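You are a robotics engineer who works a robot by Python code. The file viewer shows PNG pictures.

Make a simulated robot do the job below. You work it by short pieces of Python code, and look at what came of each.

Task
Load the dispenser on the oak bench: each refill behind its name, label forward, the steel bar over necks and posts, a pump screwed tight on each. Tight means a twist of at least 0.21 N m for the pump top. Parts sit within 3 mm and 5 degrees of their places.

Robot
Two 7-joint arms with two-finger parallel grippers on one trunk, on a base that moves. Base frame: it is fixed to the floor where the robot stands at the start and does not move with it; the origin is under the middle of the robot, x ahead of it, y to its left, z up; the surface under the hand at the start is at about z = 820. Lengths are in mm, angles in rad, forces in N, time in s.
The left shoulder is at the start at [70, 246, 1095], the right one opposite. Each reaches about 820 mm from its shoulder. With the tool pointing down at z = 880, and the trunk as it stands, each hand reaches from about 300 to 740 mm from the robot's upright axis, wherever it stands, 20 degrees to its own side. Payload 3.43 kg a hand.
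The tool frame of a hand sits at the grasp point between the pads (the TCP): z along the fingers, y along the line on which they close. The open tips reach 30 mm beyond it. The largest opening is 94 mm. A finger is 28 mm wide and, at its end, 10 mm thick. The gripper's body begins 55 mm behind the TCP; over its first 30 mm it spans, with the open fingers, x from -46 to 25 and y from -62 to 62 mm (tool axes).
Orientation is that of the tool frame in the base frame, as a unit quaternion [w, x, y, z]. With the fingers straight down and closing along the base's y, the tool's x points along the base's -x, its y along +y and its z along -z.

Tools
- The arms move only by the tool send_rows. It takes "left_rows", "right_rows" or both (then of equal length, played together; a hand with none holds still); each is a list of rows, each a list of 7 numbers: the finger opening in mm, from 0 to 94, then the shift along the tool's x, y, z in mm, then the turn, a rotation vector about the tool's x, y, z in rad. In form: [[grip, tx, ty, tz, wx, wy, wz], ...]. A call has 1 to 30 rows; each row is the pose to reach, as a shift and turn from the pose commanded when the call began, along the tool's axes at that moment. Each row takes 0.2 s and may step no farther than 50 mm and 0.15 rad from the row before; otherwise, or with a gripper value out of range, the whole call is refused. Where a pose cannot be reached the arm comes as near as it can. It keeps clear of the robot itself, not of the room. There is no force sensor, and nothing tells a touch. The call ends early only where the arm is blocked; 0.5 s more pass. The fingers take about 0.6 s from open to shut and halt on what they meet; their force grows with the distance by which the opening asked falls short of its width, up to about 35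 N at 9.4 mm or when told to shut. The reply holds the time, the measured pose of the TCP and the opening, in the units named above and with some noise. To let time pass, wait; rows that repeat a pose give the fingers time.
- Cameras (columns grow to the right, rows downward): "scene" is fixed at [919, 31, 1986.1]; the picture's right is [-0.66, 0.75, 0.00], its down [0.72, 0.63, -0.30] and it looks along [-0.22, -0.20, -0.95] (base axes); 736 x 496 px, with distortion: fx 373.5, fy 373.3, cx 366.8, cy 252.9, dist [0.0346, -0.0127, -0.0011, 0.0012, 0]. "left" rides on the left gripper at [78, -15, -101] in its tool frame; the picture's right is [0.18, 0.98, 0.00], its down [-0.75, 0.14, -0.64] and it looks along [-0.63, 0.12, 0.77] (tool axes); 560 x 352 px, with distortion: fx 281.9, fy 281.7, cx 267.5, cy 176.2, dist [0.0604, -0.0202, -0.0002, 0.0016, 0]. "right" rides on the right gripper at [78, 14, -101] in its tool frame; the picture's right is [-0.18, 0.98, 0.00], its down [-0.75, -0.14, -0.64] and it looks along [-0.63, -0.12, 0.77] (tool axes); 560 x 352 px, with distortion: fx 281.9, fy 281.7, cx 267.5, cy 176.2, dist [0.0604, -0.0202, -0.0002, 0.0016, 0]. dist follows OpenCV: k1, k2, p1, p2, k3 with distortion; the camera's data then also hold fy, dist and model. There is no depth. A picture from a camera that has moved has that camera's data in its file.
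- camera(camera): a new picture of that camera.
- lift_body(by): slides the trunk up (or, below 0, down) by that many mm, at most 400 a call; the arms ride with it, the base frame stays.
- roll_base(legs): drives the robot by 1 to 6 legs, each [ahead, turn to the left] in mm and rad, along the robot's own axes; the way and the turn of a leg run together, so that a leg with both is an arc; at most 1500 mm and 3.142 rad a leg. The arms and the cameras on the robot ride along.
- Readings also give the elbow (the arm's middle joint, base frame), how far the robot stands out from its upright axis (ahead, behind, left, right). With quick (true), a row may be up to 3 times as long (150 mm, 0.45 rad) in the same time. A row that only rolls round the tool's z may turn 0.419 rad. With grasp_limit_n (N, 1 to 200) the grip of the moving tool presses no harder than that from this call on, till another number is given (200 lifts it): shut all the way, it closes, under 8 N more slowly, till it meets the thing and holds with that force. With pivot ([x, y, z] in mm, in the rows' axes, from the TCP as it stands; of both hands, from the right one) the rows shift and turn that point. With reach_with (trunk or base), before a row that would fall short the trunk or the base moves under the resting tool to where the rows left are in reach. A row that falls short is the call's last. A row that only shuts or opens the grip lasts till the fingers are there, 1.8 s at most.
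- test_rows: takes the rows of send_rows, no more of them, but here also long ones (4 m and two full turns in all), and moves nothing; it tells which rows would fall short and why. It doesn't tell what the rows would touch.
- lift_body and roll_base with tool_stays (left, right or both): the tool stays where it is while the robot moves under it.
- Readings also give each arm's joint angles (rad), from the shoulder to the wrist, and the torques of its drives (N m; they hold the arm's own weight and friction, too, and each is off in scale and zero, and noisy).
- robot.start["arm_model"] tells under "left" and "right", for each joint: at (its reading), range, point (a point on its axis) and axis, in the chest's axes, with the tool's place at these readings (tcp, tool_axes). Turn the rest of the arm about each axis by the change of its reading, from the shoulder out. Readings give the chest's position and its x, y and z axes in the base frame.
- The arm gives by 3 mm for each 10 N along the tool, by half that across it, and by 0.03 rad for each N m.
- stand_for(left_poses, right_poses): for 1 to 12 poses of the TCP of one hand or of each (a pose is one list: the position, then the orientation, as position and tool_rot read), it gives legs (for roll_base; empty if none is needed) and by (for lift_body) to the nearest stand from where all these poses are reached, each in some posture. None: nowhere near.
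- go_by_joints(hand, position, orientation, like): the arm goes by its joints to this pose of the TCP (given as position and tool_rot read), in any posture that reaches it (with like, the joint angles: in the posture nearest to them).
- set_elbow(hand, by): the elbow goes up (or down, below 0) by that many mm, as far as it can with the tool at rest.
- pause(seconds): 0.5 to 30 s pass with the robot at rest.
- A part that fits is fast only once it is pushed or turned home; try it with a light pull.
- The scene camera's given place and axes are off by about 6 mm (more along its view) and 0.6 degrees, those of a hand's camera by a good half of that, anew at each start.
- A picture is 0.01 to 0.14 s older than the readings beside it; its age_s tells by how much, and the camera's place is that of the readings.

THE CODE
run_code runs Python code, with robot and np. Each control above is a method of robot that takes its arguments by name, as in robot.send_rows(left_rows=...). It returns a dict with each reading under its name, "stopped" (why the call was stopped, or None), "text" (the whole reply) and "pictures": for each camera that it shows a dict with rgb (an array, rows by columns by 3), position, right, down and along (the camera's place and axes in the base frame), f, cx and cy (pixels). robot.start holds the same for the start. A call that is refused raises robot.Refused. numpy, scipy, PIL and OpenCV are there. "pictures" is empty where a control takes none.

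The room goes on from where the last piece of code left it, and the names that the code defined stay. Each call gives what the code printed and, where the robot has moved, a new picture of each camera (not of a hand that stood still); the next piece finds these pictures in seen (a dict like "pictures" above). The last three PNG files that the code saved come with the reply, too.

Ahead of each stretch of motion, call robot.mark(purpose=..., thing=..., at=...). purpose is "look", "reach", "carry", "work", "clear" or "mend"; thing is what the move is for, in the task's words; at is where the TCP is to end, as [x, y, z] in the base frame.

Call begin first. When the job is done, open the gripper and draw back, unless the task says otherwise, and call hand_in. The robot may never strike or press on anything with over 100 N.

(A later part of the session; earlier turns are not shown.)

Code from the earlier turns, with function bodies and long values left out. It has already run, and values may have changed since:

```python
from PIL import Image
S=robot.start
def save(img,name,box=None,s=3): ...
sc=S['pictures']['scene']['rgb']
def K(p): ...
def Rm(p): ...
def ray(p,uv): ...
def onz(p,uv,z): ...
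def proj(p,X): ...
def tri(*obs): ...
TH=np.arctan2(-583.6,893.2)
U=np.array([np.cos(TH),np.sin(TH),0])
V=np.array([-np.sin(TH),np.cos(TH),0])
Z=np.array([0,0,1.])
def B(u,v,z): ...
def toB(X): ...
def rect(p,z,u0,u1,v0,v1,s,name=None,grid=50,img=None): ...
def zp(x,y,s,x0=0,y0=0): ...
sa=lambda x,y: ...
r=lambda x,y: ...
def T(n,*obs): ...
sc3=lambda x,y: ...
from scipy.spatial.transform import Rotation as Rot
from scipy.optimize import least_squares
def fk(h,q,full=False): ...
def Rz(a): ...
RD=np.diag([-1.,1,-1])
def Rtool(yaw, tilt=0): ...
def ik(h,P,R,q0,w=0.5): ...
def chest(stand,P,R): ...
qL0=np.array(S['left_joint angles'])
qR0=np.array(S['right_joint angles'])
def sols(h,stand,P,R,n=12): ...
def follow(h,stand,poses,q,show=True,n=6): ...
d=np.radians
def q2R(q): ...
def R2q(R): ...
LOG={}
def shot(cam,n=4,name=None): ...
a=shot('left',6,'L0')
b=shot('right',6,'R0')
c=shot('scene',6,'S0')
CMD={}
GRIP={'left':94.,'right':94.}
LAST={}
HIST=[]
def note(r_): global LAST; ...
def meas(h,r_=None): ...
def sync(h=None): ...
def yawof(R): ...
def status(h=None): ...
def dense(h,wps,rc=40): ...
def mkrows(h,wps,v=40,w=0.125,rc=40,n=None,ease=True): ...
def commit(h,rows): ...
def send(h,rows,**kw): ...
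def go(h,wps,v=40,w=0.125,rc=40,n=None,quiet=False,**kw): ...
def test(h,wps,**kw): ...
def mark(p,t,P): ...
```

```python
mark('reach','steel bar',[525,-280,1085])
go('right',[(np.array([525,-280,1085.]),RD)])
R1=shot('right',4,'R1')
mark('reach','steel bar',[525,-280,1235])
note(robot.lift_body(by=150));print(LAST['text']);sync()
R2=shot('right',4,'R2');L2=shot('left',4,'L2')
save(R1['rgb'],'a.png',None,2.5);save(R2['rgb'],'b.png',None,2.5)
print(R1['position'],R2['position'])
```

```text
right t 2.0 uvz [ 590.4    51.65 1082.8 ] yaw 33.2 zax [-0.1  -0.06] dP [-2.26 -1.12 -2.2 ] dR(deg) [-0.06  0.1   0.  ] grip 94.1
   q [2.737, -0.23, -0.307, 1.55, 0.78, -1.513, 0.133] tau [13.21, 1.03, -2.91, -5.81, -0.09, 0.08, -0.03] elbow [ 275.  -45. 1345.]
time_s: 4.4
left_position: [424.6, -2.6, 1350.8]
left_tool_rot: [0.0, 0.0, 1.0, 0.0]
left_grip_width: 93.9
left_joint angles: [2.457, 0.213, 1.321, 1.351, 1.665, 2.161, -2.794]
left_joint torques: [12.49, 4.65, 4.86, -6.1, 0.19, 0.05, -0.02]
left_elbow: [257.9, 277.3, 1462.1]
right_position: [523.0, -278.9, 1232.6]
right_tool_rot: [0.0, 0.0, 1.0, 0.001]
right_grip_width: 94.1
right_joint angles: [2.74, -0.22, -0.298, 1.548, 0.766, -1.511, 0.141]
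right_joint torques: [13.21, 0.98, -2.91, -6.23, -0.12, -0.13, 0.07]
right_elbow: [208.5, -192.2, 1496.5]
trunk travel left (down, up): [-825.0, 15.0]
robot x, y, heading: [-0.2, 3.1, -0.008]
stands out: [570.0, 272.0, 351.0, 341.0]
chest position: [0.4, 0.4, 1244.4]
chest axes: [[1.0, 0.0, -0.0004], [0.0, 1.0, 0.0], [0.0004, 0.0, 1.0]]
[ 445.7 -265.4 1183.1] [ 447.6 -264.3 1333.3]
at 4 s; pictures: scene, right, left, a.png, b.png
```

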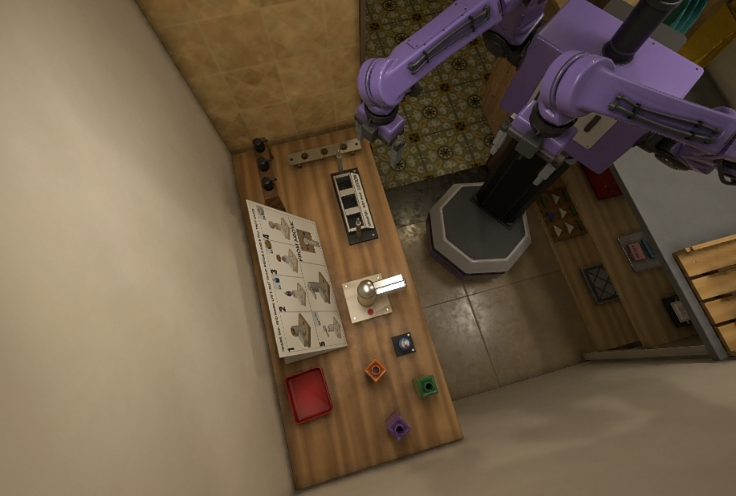

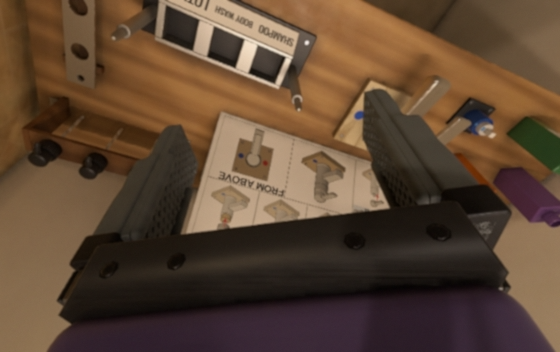

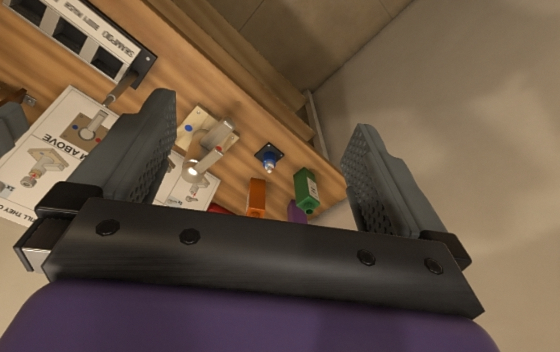

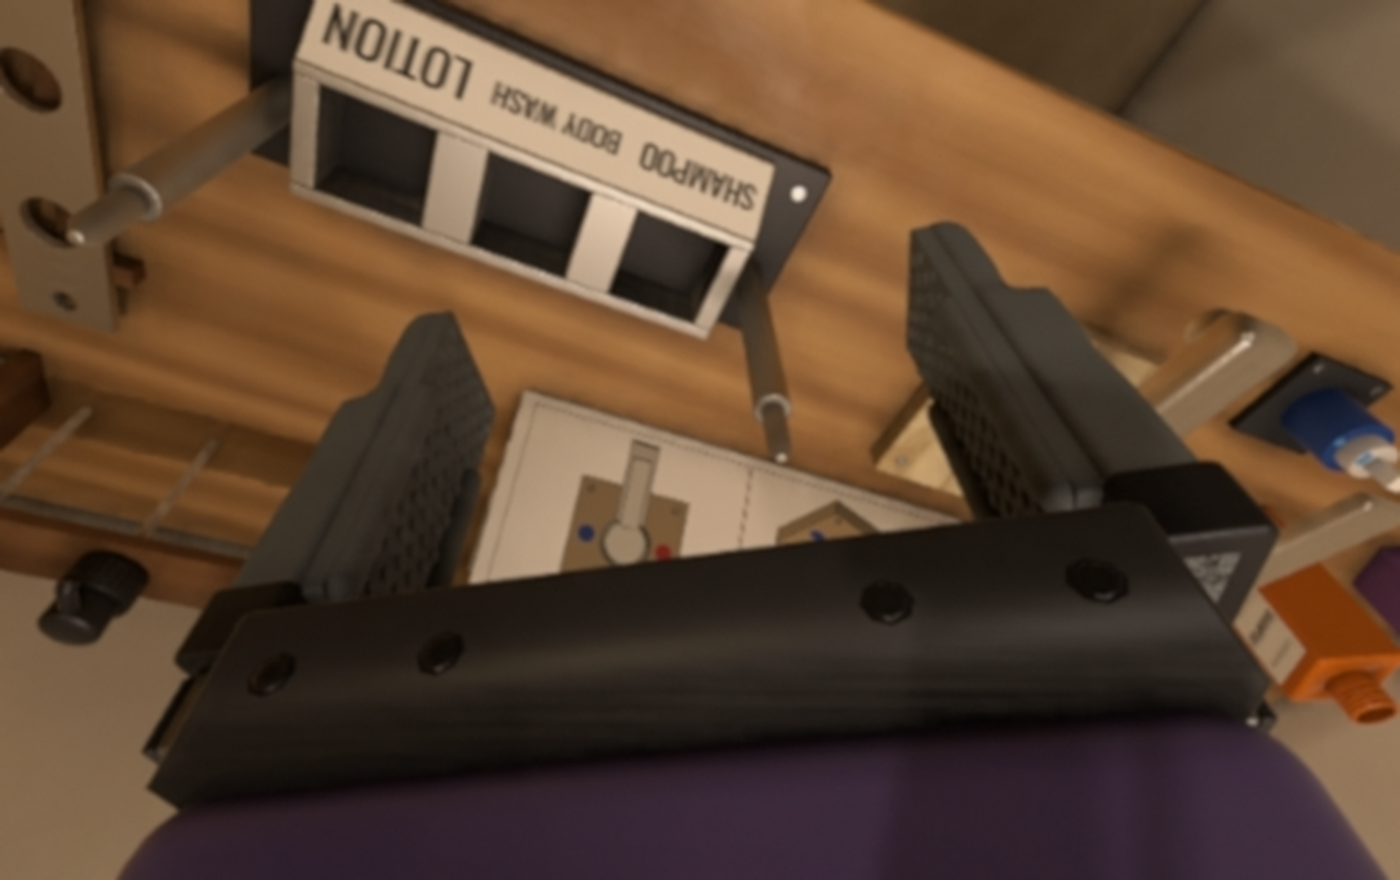

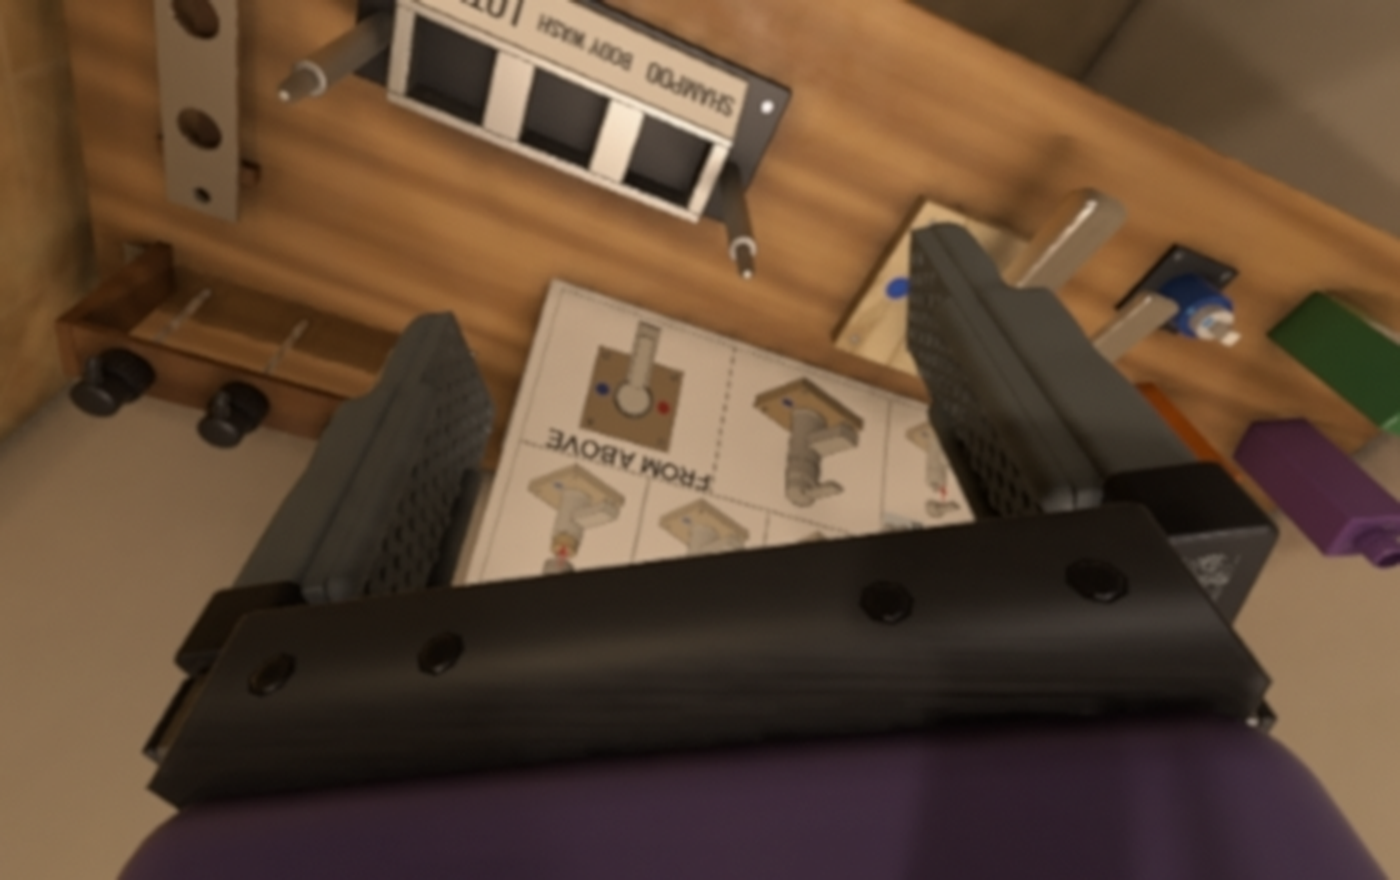

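```python
def crop(p,box,s,rot=False):
    im=Image.fromarray(p['rgb']).crop(box);im=im.resize((int(im.width*s),int(im.height*s)),Image.BICUBIC)
    return im.rotate(180) if rot else im
crop(R1,(480,210,560,300),11,True).save('a.png')
crop(L2,(235,155,335,235),11,True).save('b.png')
crop(R2,(470,105,560,235),8,True).save('c.png')
```

```text
at 4 s; pictures: a.png, b.png, c.png
```

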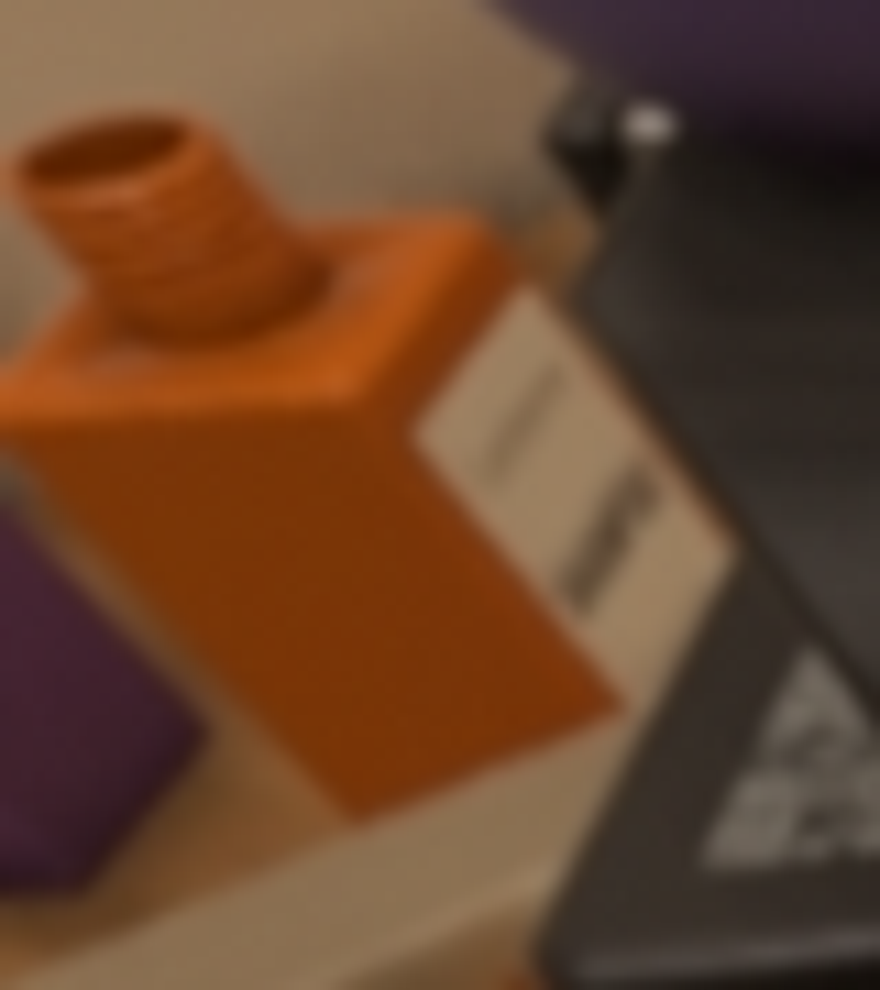

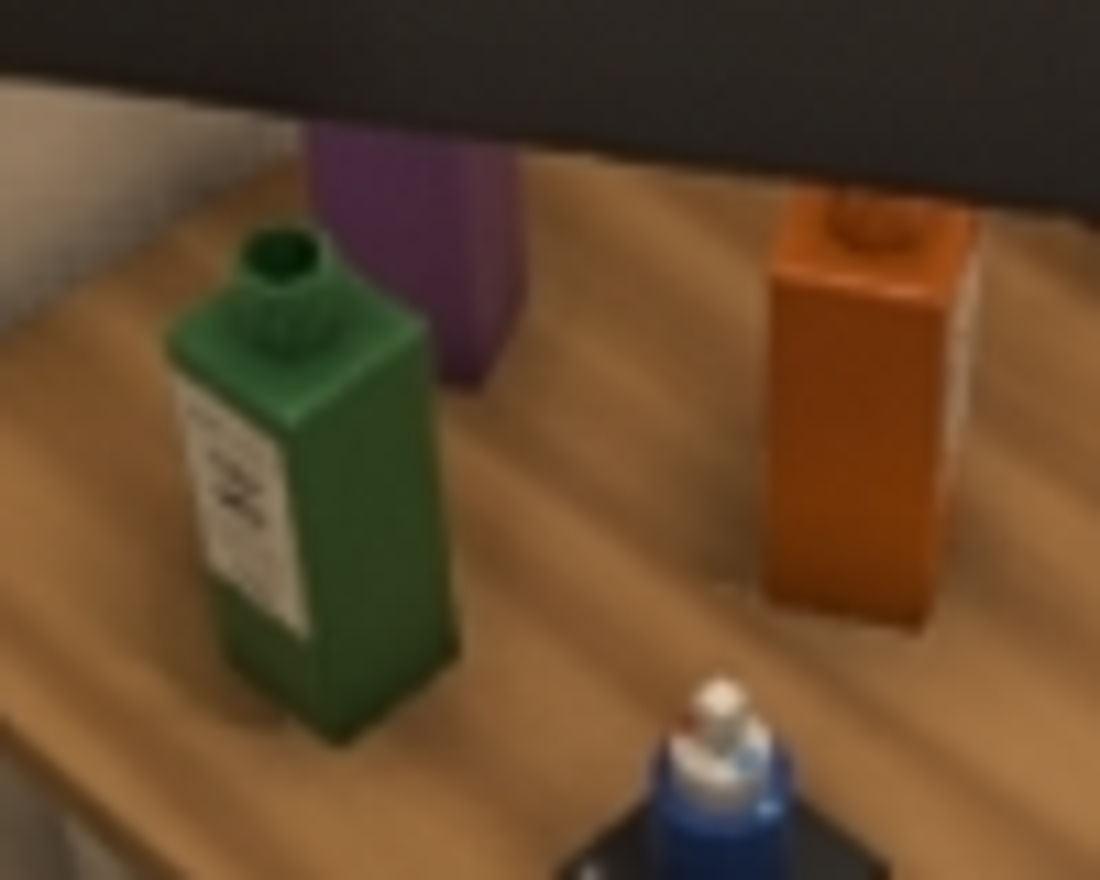

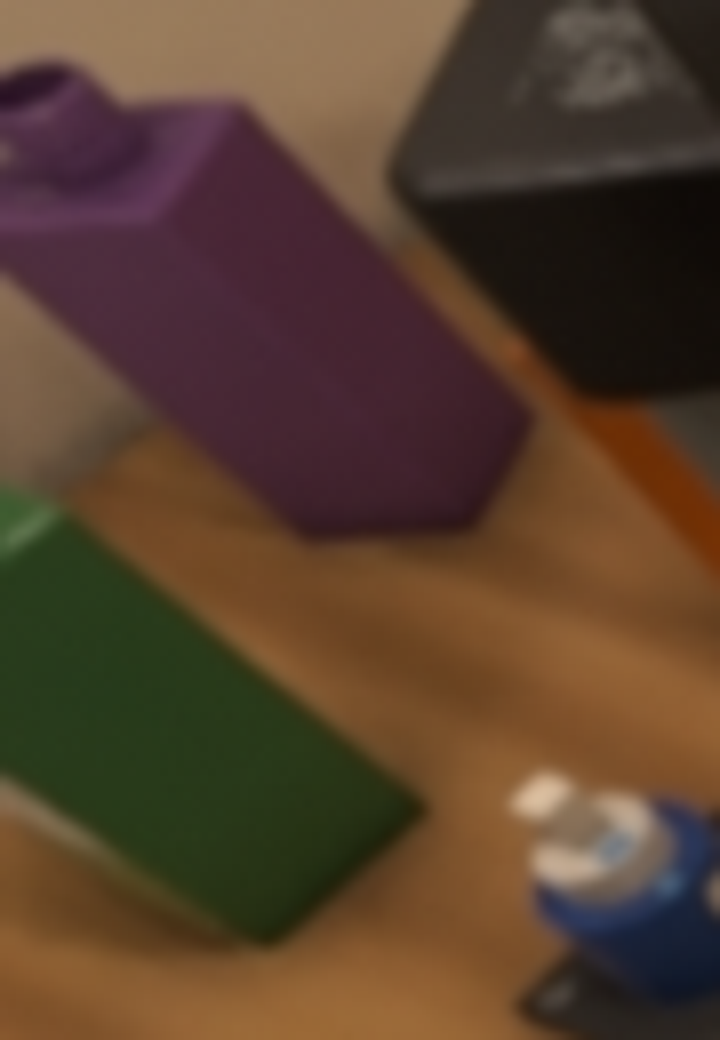

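```python
mark('reach','refills',B(684,93,1350))
note(robot.roll_base(legs=[[60,0],[220,float(TH)]]));print(LAST['text']);sync();status()
print('chest',toB(LAST['chest position']),np.degrees(np.arctan2(np.dot(LAST['chest axes'][0],V),np.dot(LAST['chest axes'][0],U))))
R3=shot('right',4,'R3');L3=shot('left',4,'L3')
save(R3['rgb'],'a.png',None,2.5);save(L3['rgb'],'b.png',None,2.5)
```

```text
time_s: 7.2
left_position: [623.3, -292.3, 1350.9]
left_tool_rot: [0.001, 0.284, 0.959, -0.001]
left_grip_width: 93.9
left_joint angles: [2.457, 0.213, 1.321, 1.351, 1.665, 2.161, -2.793]
left_joint torques: [11.63, 4.25, 5.05, -6.16, 0.19, -0.04, 0.0]
left_elbow: [636.9, 31.5, 1459.9]
right_position: [555.2, -577.7, 1234.5]
right_tool_rot: [0.0, 0.284, 0.959, -0.001]
right_grip_width: 94.1
right_joint angles: [2.742, -0.22, -0.297, 1.552, 0.766, -1.51, 0.141]
right_joint torques: [12.81, 0.55, -3.0, -5.76, -0.24, 0.09, 0.03]
right_elbow: [337.4, -333.5, 1495.1]
trunk travel left (down, up): [-824.0, 16.0]
robot x, y, heading: [270.5, -59.9, -0.576]
stands out: [568.0, 272.0, 354.0, 339.0]
chest position: [269.7, -60.2, 1243.2]
chest axes: [[0.8382, -0.5454, 0.0009], [0.5454, 0.8382, -0.0018], [0.0002, 0.002, 1.0]]
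left t 7.2 uvz [ 681.68   96.23 1350.9 ] yaw 0.2 zax [ 0.14 -0.08] dP [0. 0. 0.] dR(deg) [0. 0. 0.] grip 93.9
   q [2.457, 0.213, 1.321, 1.351, 1.665, 2.161, -2.793] tau [11.63, 4.25, 5.05, -6.16, 0.19, -0.04, 0.0] elbow [ 516.  375. 1460.]
right t 7.2 uvz [ 780.77 -179.94 1234.5 ] yaw 0.2 zax [ 0.03 -0.11] dP [0. 0. 0.] dR(deg) [0. 0. 0.] grip 94.1
   q [2.742, -0.22, -0.297, 1.552, 0.766, -1.51, 0.141] tau [12.81, 0.55, -3.0, -5.76, -0.24, 0.09, 0.03] elbow [ 465.  -95. 1495.]
chest [ 258.71   97.12 1243.2 ] 0.10859261424443044
at 7 s; pictures: scene, right, left, a.png, b.png
```

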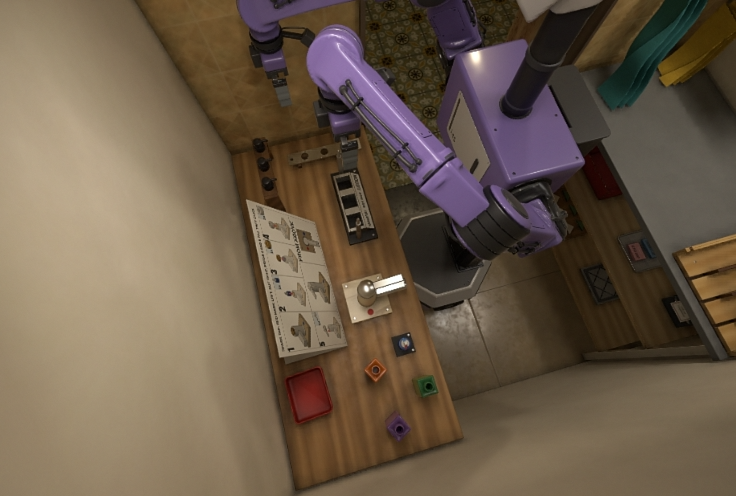

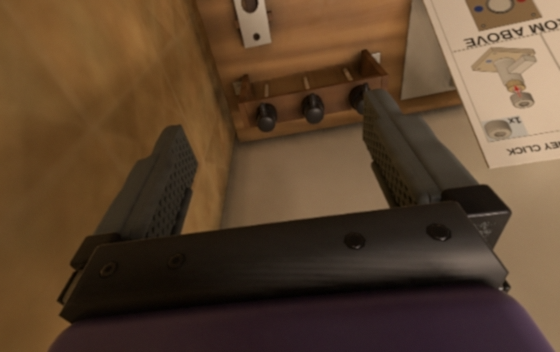

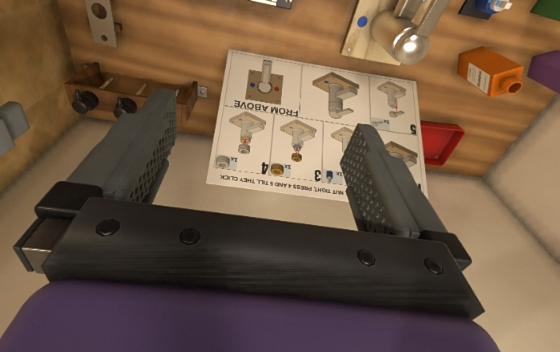

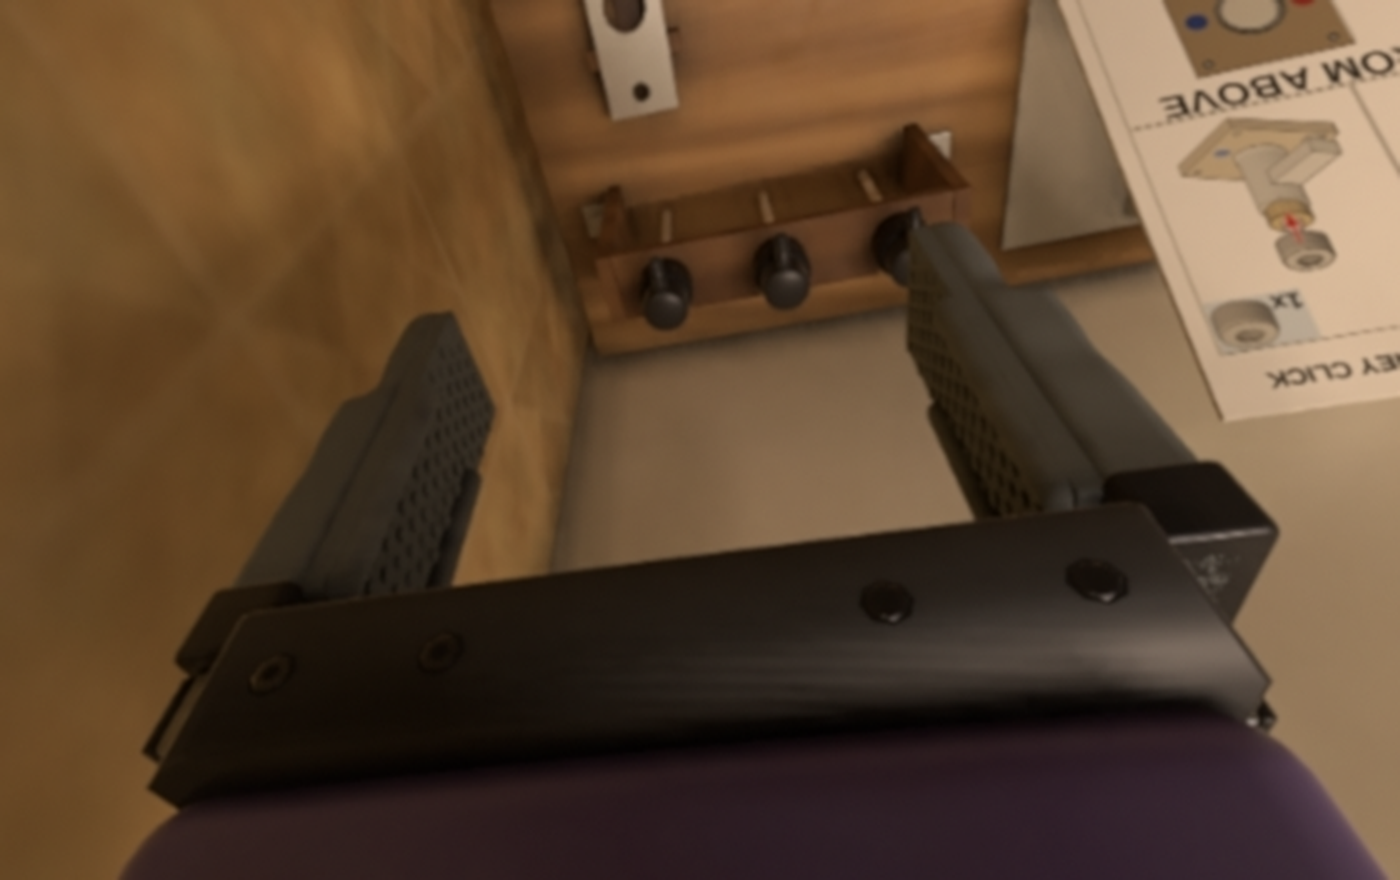

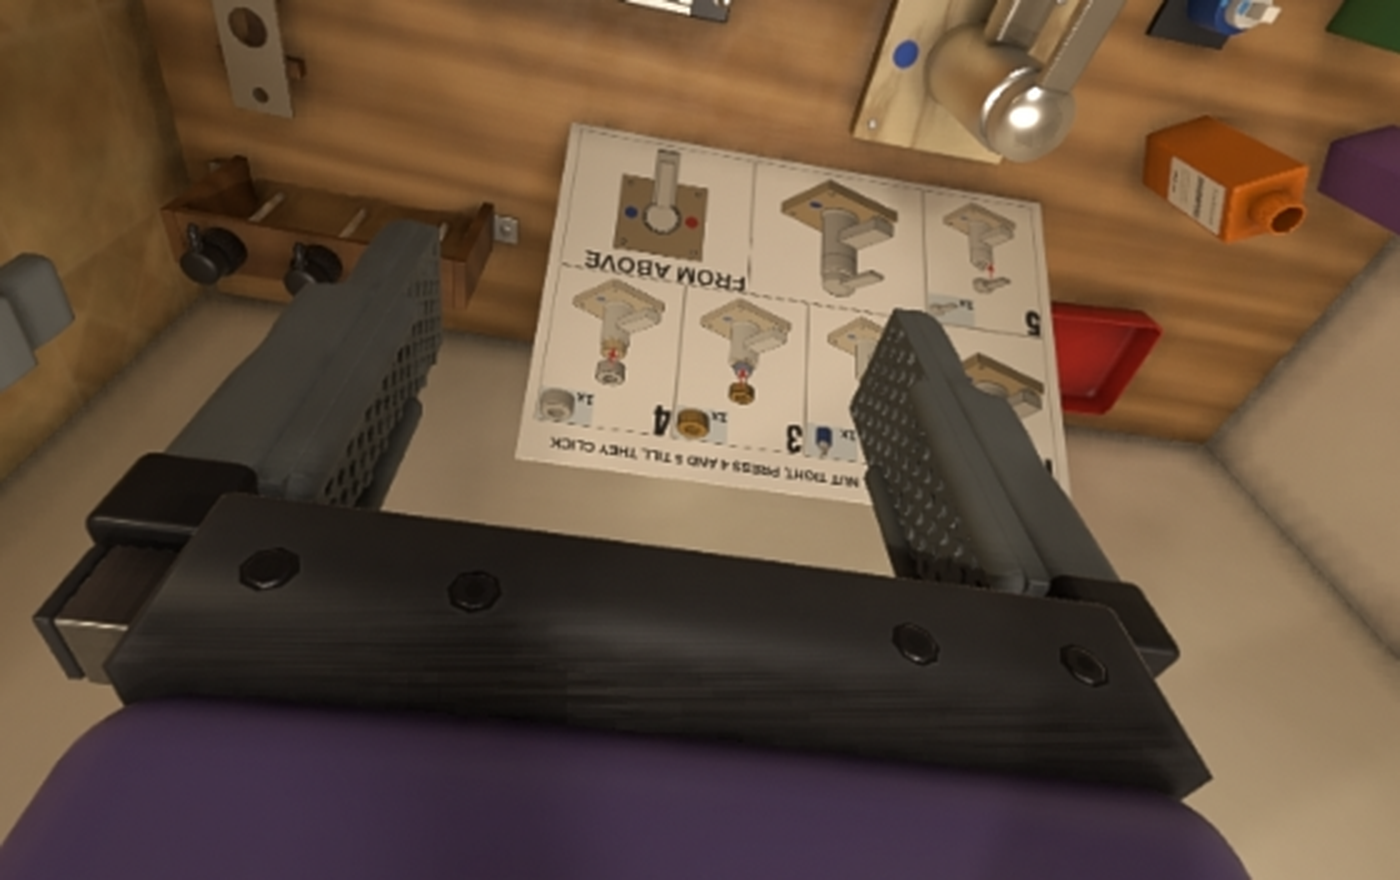

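```python
S0=LOG['S0']
T('card TR',(S0,sa(157,538)),(L3,r(516,458)),(R3,r(1225,418)))
T('card BR',(S0,sa(572,675)),(L3,r(572,123)),(R2,r(553,280)),(R1,r(525,391)))
T('card BL',(S0,zp(705,995,6,230,180)),(L3,r(1041,203)))
T('tap dome',(S0,sc3(482,150)),(L3,r(1030,120)),(L2,(194,169)))
s10=lambda x,y:zp(x,y,10,350,345)
T('orange neck',(S0,s10(259,250)),(L3,r(1289,218)),(R1,r(1374,711)))
T('green neck',(S0,s10(790,413)),(L2,(335-1-(281+.5)/11+.5,235-1-(252+.5)/11+.5)))
T('purple neck',(S0,s10(494,843)),(R2,r(1385,558)))
T('bench BL',(S0,(297,490)),(L3,r(1207,444)))
for n,cs in dict(orange=[(255,128),(372,245),(258,372),(143,252)],green=[(832,300),(886,472),(730,528),(672,345)],purple=[(485,700),(612,838),(490,972),(368,828)]).items():
    X=toB(onz(S0,[s10(*c) for c in cs],945));e=np.roll(X,-1,0)-X
    print(n,X.mean(0),np.linalg.norm(e,axis=1),np.degrees(np.arctan2(e[:,1],e[:,0]))%90)
test('left',[(B(705,410,1130),Rtool(d(105)))])
crop(L3,(445,35,535,105),11,True).save('a.png')
```

```text
card TR [ 942.65   35.45 1087.05] [array([1.6, 0.9]), array([-0.9,  1. ]), array([-1.5,  1.9])]
card BR [793.54  35.04 827.27] [array([0.8, 1. ]), array([ 0.8, -0.8]), array([-1.5, -0.2]), array([-1.9,  1.6])]
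card BL [789.23 447.44 828.85] [array([0.8, 0.1]), array([-0.9,  0.9])]
tap dome [696.89 327.76 964.75] [array([0.9, 1. ]), array([-2.4, -2.1]), array([-1. ,  1.9])]
orange neck [727.11 537.64 962.06] [array([1.6, 0.7]), array([-1. , -1.4]), array([-3.1,  2.8])]
green neck [608.05 610.67 963.71] [array([1. , 0.5]), array([-1.1, -0.1])]
purple neck [708.66 686.52 961.18] [array([1.6, 0.1]), array([-2.6,  0.9])]
bench BL [1014.95  777.02  822.3 ] [array([0.6, 0.1]), array([-0.5,  0.4])]
orange [730.83 534.38 945.  ] [42.87 44.06 42.58 43.56] [30.64 30.82 29.97 31.2 ]
green [609.76 609.05 945.  ] [43.91 43.42 46.58 44.14] [ 0.01  3.07  0.97 89.57]
purple [712.57 685.28 945.  ] [44.64 44.01 44.29 42.6 ] [29.06 28.52 27.24 28.99]
17 rows: every row is in reach
at 7 s; pictures: scene, a.png
```

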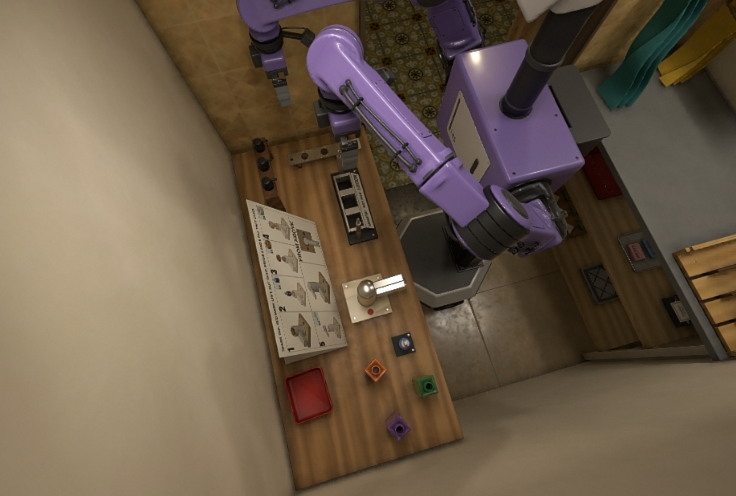

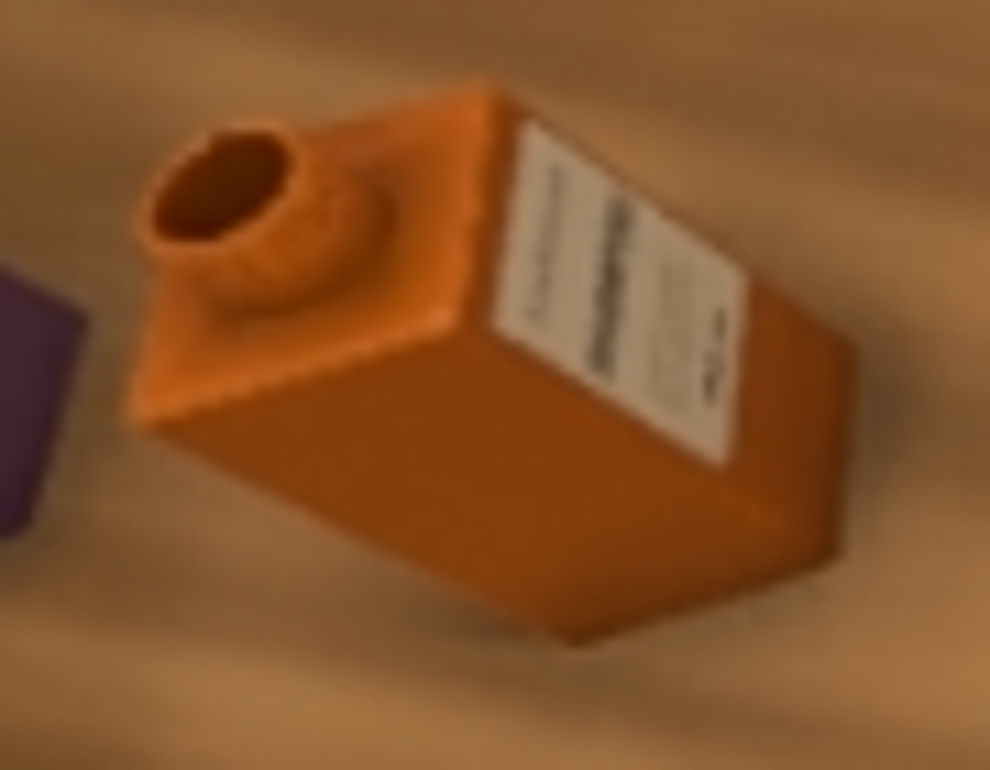

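```python
Pt=B(720,440,1095)
mark('reach','orange refill',Pt)
go('left',[(Pt,Rtool(d(112)))])
L4=shot('left',4,'L4')
save(L4['rgb'],'a.png',None,2.5)
crop(L4,(170,40,400,230),5,True).save('b.png')
```

```text
left t 11.1 uvz [ 720.23  438.33 1095.9 ] yaw 112.0 zax [0.07 0.22] dP [ 0.23 -1.67  0.9 ] dR(deg) [ 0.22 -0.07 -0.04] grip 93.9
   q [2.309, 1.22, 0.852, 1.932, 1.227, 1.785, -1.129] tau [10.66, -6.15, 7.44, -2.92, 0.06, 0.01, -0.04] elbow [ 429.  604. 1307.]
at 11 s; pictures: scene, left, a.png, b.png
```

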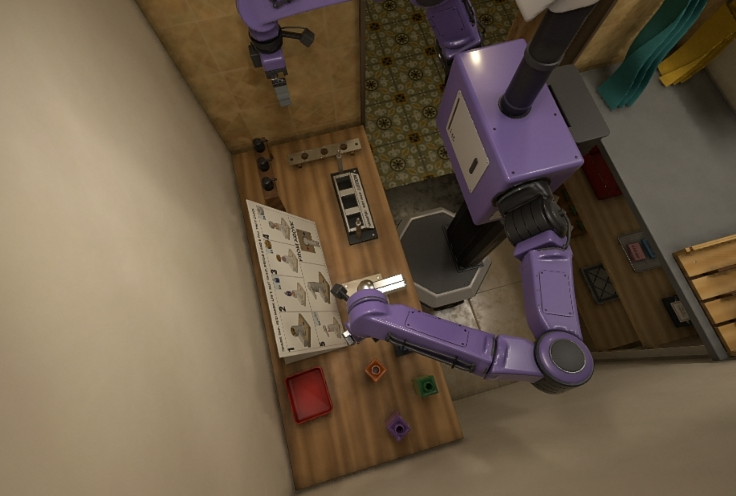

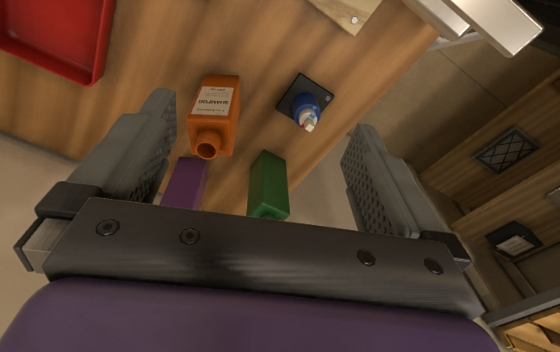

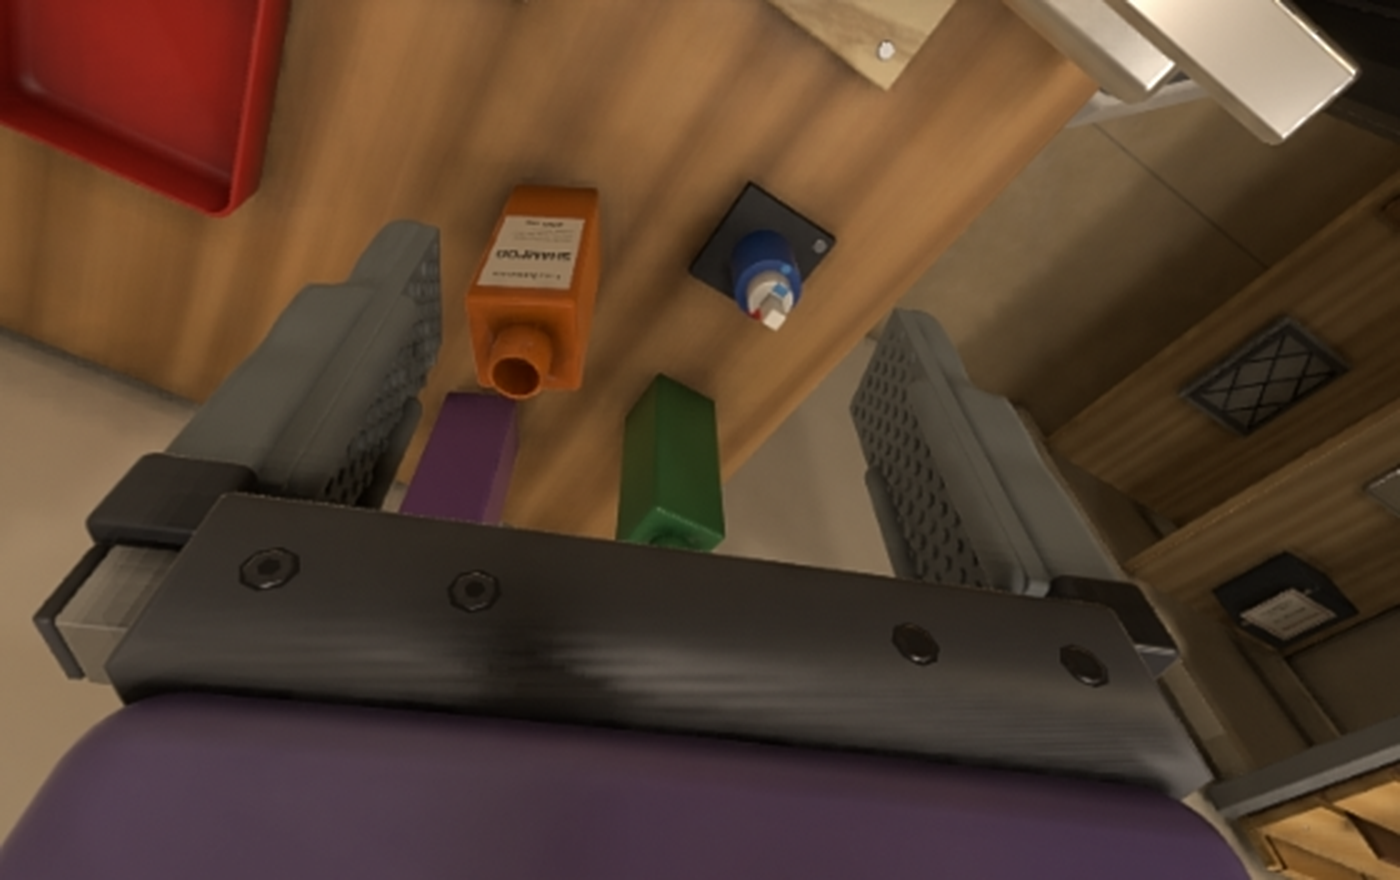

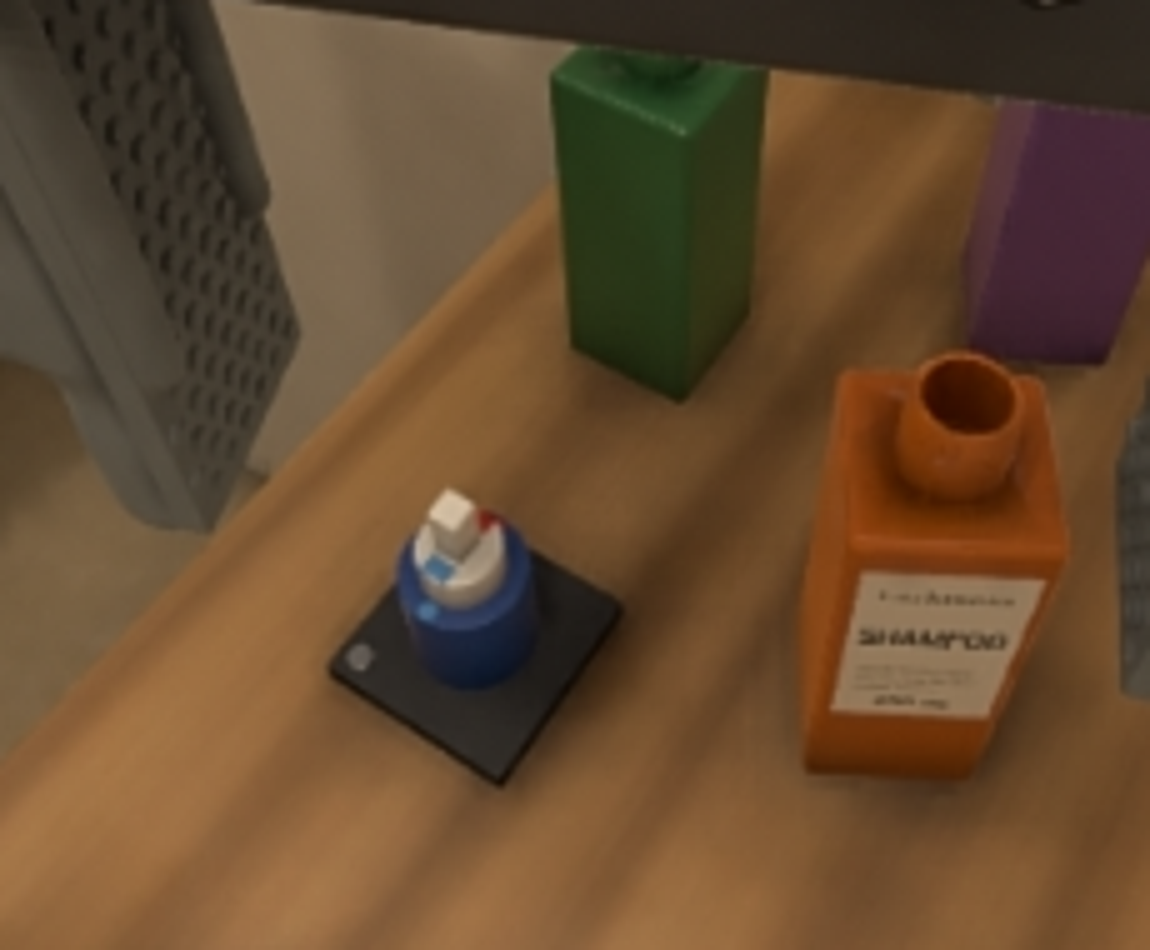

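```python
Pt=B(729,536,1015)
test('left',[(B(729,536,1060),Rtool(d(205))),(Pt,Rtool(d(211)))])
mark('reach','SHAMPOO refill',Pt)
go('left',[(B(729,536,1060),Rtool(d(205)),80),(Pt,Rtool(d(211)),76)])
L5=shot('left',4,'L5')
save(L5['rgb'],'a.png',None,2.5)
```

```text
16 rows: every row is in reach
left t 15.2 uvz [ 729.97  534.41 1015.2 ] yaw -148.9 zax [-0.16  0.04] dP [ 0.97 -1.59  0.2 ] dR(deg) [0.04 0.16 0.1 ] grip 76.2
   q [2.128, 1.34, 0.829, 1.747, 1.173, 1.623, 0.407] tau [10.3, -6.39, 7.61, -2.13, 0.2, 0.09, -0.08] elbow [ 410.  620. 1272.]
at 15 s; pictures: scene, left, a.png
```

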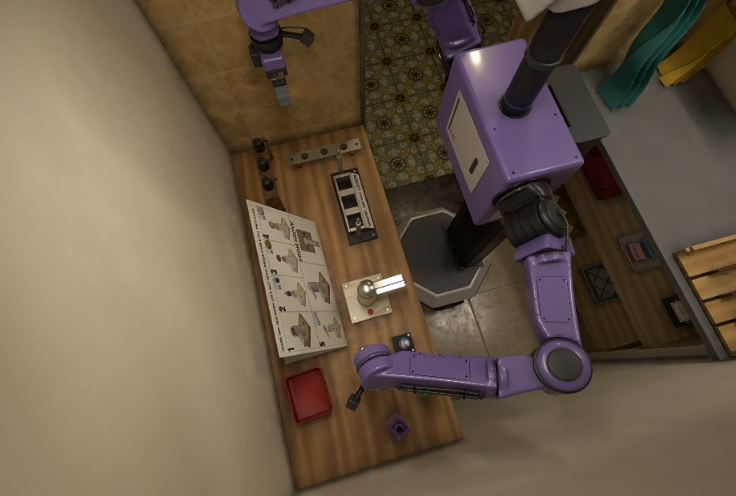

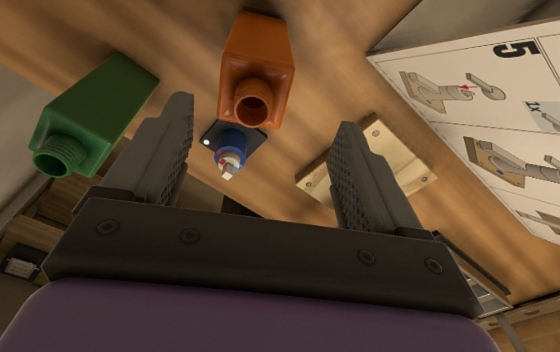

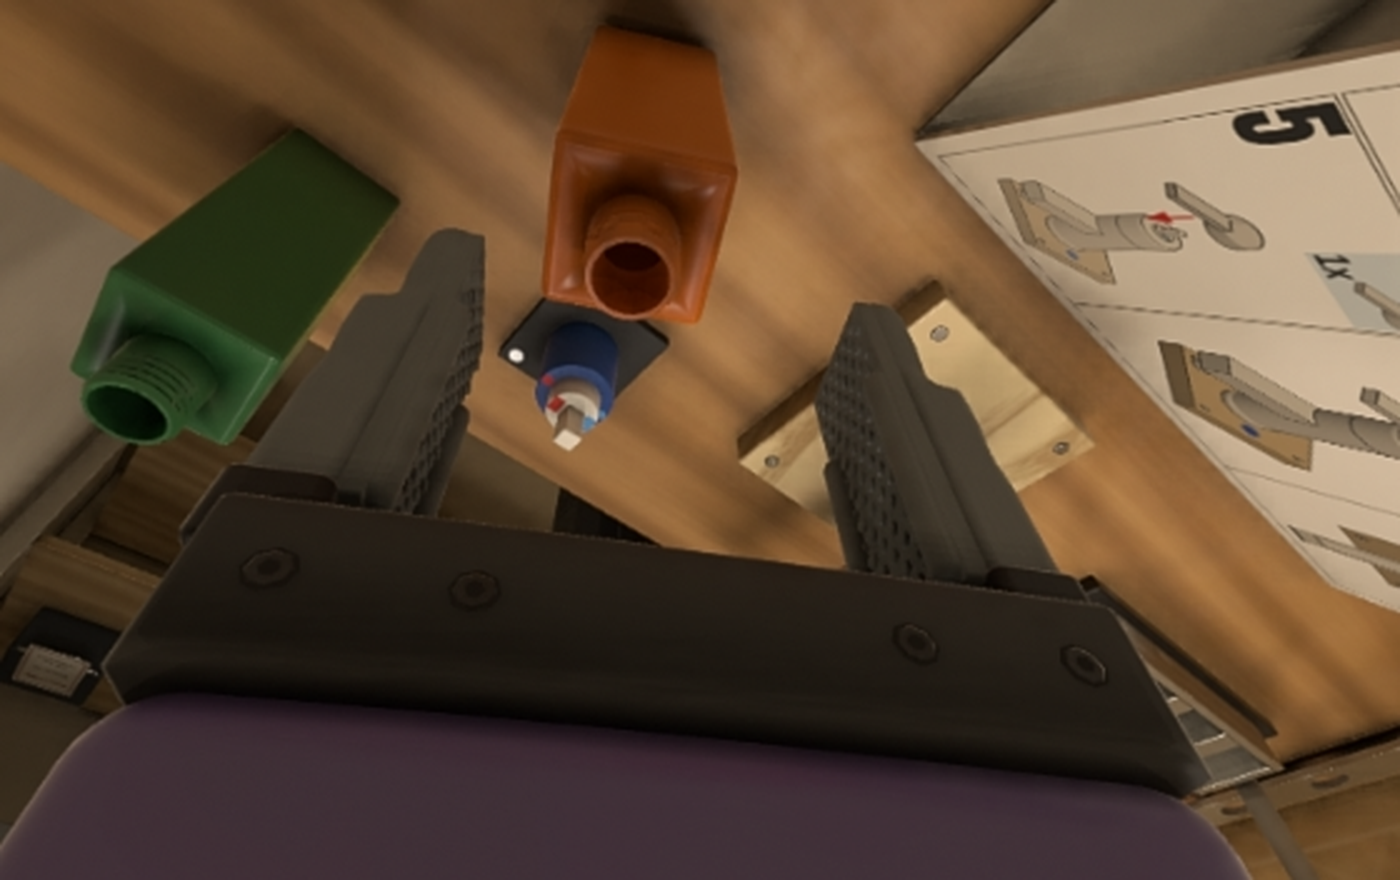

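```python
pairs={'L0':0,'L2':2,'L3':3,'L4':4,'L5':5,'R0':0,'R1':1,'R2':2,'R3':3}
np.set_printoptions(precision=4,suppress=True,linewidth=170)
for n,i in pairs.items():
    p=LOG[n];P,R=meas(p['cam'],HIST[i]);p['TP']=P;p['TR']=R
    print(n,np.round(R.T@(p['position']-P),2),R.T@p['right'],R.T@p['along'])
np.set_printoptions(precision=2,suppress=True,linewidth=170)
def camadj(p,dl,dv=None):
    q=dict(p);R=Rm(p);u_,s_,vt=np.linalg.svd(R);R=u_@vt
    pos=p['position']+R@dl[:3];R=R@Rot.from_rotvec(dl[3:6]/1000).as_matrix()
    if dv is not None: pos=pos+dv[:3];R=Rot.from_rotvec(dv[3:6]/1000).as_matrix()@R
    q['position']=pos;q['right'],q['down'],q['along']=R.T
    return q
BM=np.stack([U,V,Z],1)
def W(X): return np.array(X,float)@BM.T
def fproj(p,X):
    c=(X-p['position'])@Rm(p);x=c[...,0]/c[...,2];y=c[...,1]/c[...,2];r2=x*x+y*y
    k1,k2,p1,p2,k3=p['dist'];f=1+k1*r2+k2*r2*r2
    return np.stack([p['f']*(x*f+2*p1*x*y+p2*(r2+2*x*x))+p['cx'],p['fy']*(y*f+p1*(r2+2*y*y)+2*p2*x*y)+p['cy']],-1)
PT={}
def add(n,**kw): PT.setdefault(n,{}).update(kw)
add('postRtip',S0=sa(713,245),R0=r(674,393),R1=r(76,236),R2=r(285,96))
add('postLtip',S0=sa(829,655),L0=r(139,386),R1=r(781,457),R2=r(748,273))
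add('screwR',S0=sa(808,367),R0=r(696,169))
add('screwL',S0=sa(920,748),L0=r(299,218),R1=r(798,193),R2=r(767,106),L2=(148.5,59))
add('barh4',S0=sa(429,296),R1=r(64,301),R2=r(202,195),R3=r(641,92),L3=r(261,95))
add('barh3',S0=sa(507,276),R2=r(200,128),L3=r(246,26))
add('barh0',S0=sa(819,204),R0=r(542,33))
add('cardTR',S0=sa(157,538),L3=r(516,458),R3=r(1225,418))
add('cardBR',S0=sa(572,675),L3=r(572,123),R2=r(553,280),R1=r(525,391),L0=r(68,293),R0=r(779,449))
add('cardBL',S0=zp(705,995,6,230,180),L3=r(1041,203),L5=r(915,141))
add('tapBL',S0=sc3(424,291),L5=r(939,332))
add('tapFL',S0=sc3(588,248),L5=r(771,461),L4=r(885,49))
add('tapBR',S0=sc3(381,132),L5=r(1061,448),L3=r(873,123),R1=r(903,461),R2=r(855,341))
add('tapFR',S0=sc3(541,90),L0=r(460,371),R0=r(1190,409))
add('tapblue',L0=r(432,412),L3=r(905,54),R2=r(897,288),L2=(189,127.7))
add('cartscrewL',S0=sc3(715,450),L5=r(516,354),L4=r(819,246),L0=r(709,482),R2=r(1226,274),R1=r(1377,385))
add('cartscrewR',S0=sc3(692,374),L0=r(673,456),R2=r(1178,257),R1=r(1318,369))
add('cartBR',S0=sc3(608,385),L4=r(749,181),L5=r(668,343),L3=r(1148,36))
add('cartBL',S0=sc3(638,484),L4=r(690,273))
add('oneck',S0=s10(259,250),L3=r(1289,218),R1=r(1374,711),L4=r(516,376),L5=r(629,279))
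add('gneck',S0=s10(790,413),L2=(335-1-(281+.5)/11+.5,235-1-(252+.5)/11+.5),L5=r(126,413))
add('carttop',L4=r(773,318),L5=r(568,439),S0=sc3(676,415))
CAL={c:np.zeros(6) for c in ('scene','left','right')}
def BA(PT):
    names=list(PT);vs=sorted({v for n in names for v in PT[n]})
    X0=np.array([tri(*[(LOG[v],uv) for v,uv in PT[n].items()])[0] for n in names])
    cams=['scene','left','right']
    def un(x): return {c:x[6*i:6*i+6] for i,c in enumerate(cams)},{v:x[18+6*i:24+6*i] for i,v in enumerate(vs)},x[18+6*len(vs):].reshape(-1,3)
    def f(x,det=False):
        C,DV,X=un(x);cs={v:camadj(LOG[v],C[LOG[v]['cam']],DV[v]) for v in vs};res=[];lab=[]
        for i,n in enumerate(names):
            for v,uv in PT[n].items(): res.append((fproj(cs[v],X[i])-uv)/0.4);lab.append((n,v))
        if det: return lab,np.array(res)*0.4
        pri=[C['scene']/np.array([5,5,8,8,8,8]),C['left']/np.array([2.5,2.5,3,4,4,4]),C['right']/np.array([2.5,2.5,3,4,4,4])]+[DV[v]/(np.array([.5,.5,.5,1,1,1]) if v[0]!='S' else 0.01) for v in vs]
        return np.concatenate(res+pri)
    s=least_squares(f,np.r_[np.zeros(18+6*len(vs)),X0.ravel()],loss='soft_l1',f_scale=2)
    C,DV,X=un(s.x);cov=np.linalg.inv(s.jac.T@s.jac);sd=np.sqrt(np.diag(cov))
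    for i,c in enumerate(cams): print(c,C[c],'sd',sd[6*i:6*i+6])
    lab,e=f(s.x,True);print('rms',np.sqrt((e**2).mean()),[(l,np.round(x,1)) for l,x in zip(lab,e) if np.abs(x).max()>0.9])
    for i,n in enumerate(names): print(n,toB(X[i]),sd[18+6*len(vs)+3*i:][:3])
    for v in vs: print(v,DV[v])
    return C,DV,dict(zip(names,toB(X)))
C,DV,XB=BA(PT)
```

```text
L0 [  77.3  -16.5 -100. ] [ 0.1846  0.9828 -0.0011] [-0.6312  0.1195  0.7663]
L2 [  77.8  -14.1 -100. ] [0.1841 0.9829 0.0012] [-0.6315  0.1173  0.7664]
L3 [  76.65  -14.65 -100.97] [0.1835 0.983  0.0001] [-0.6301  0.1175  0.7675]
L4 [ 76.37 -15.63 -99.2 ] [ 0.1854  0.9827 -0.0007] [-0.6313  0.1196  0.7663]
L5 [ 77.3  -15.49 -99.13] [ 0.1836  0.983  -0.0018] [-0.6315  0.1194  0.7661]
R0 [  76.9    14.5  -100.87] [-0.1845  0.9828  0.0007] [-0.6305 -0.119   0.767 ]
R1 [  77.     14.3  -100.15] [-0.1852  0.9827 -0.0004] [-0.6311 -0.1187  0.7665]
R2 [  75.4    14.8  -100.67] [-0.1843  0.9829  0.0027] [-0.63   -0.1202  0.7673]
R3 [  76.14   15.07 -100.77] [-0.1843  0.9829 -0.0004] [-0.6318 -0.1182  0.7661]
scene [ 2.62  3.8  -0.21 -1.88  0.69 -9.62] sd [3.43 3.39 2.53 2.88 2.96 2.01]
left [ 2.64 -0.37 -0.97 -1.43  0.28 -4.93] sd [0.81 1.47 1.63 1.82 1.68 1.47]
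right [-2.04 -1.15 -1.29 -3.99 -1.37  1.99] sd [1.16 1.56 1.65 2.26 1.92 1.57]
rms 2.333580423738818 [(('cartscrewL', 'L4'), array([-17.9,  23.5])), (('oneck', 'R1'), array([0.5, 0.9]))]
postRtip [ 669.16 -107.08  981.23] [0.87 0.97 2.19]
postLtip [666.27 126.81 981.39] [0.85 0.73 2.19]
screwR [ 621.53 -112.46  828.04] [1.14 1.   3.09]
screwL [618.48 131.   828.37] [0.79 0.67 2.47]
barh4 [ 823.35 -209.42  833.87] [1.1  1.2  2.54]
barh3 [ 775.68 -211.    832.84] [1.08 2.15 3.92]
barh0 [ 588.9  -211.53  833.53] [1.07 1.23 3.65]
cardTR [ 946.4    39.22 1080.92] [1.25 0.81 2.23]
cardBR [797.03  35.77 820.66] [1.01 0.85 2.41]
cardBL [786.83 453.81 822.79] [0.65 0.71 2.52]
tapBL [745.21 381.07 834.49] [1.23 1.24 3.23]
tapFL [642.56 382.03 838.16] [0.81 0.56 2.57]
tapBR [746.5  278.57 836.7 ] [0.65 0.63 2.24]
tapFR [643.91 277.09 835.28] [0.98 0.74 2.38]
tapblue [695.46 283.7  834.82] [1.05 0.66 2.64]
cartscrewL [597.07 514.52 821.78] [0.71 0.62 2.29]
cartscrewR [600.02 469.85 823.11] [0.94 0.84 2.4 ]
cartBR [653.58 464.06 822.91] [0.62 0.59 2.45]
cartBL [650.97 523.62 824.12] [0.76 1.51 3.92]
oneck [725.96 541.28 962.41] [0.6  0.61 2.19]
gneck [605.01 615.14 962.68] [0.91 0.81 2.19]
carttop [624.39 493.18 893.1 ] [0.71 0.62 2.36]
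L0 [ 0.08  0.06  0.03 -0.17  0.02  0.04]
L2 [-0.16 -0.4   0.06 -1.15  0.28 -0.55]
L3 [ 0.07  0.21 -0.09  0.41  0.06  0.62]
L4 [ 0.02  0.25 -0.07  0.81  0.14 -0.71]
L5 [ 0.15 -0.17  0.07 -0.46 -0.01  0.85]
R0 [-0.13  0.22 -0.08  0.27  0.07 -0.05]
R1 [ 0.5   0.14  0.16  0.17 -1.63 -0.01]
R2 [-0.36 -0.24 -0.09 -0.22  0.86  0.16]
R3 [-0.14 -0.13  0.01 -0.11  0.29 -0.25]
S0 [ 0.  0. -0.  0.  0.  0.]
at 15 s; pictures: none, as the robot has not moved
```

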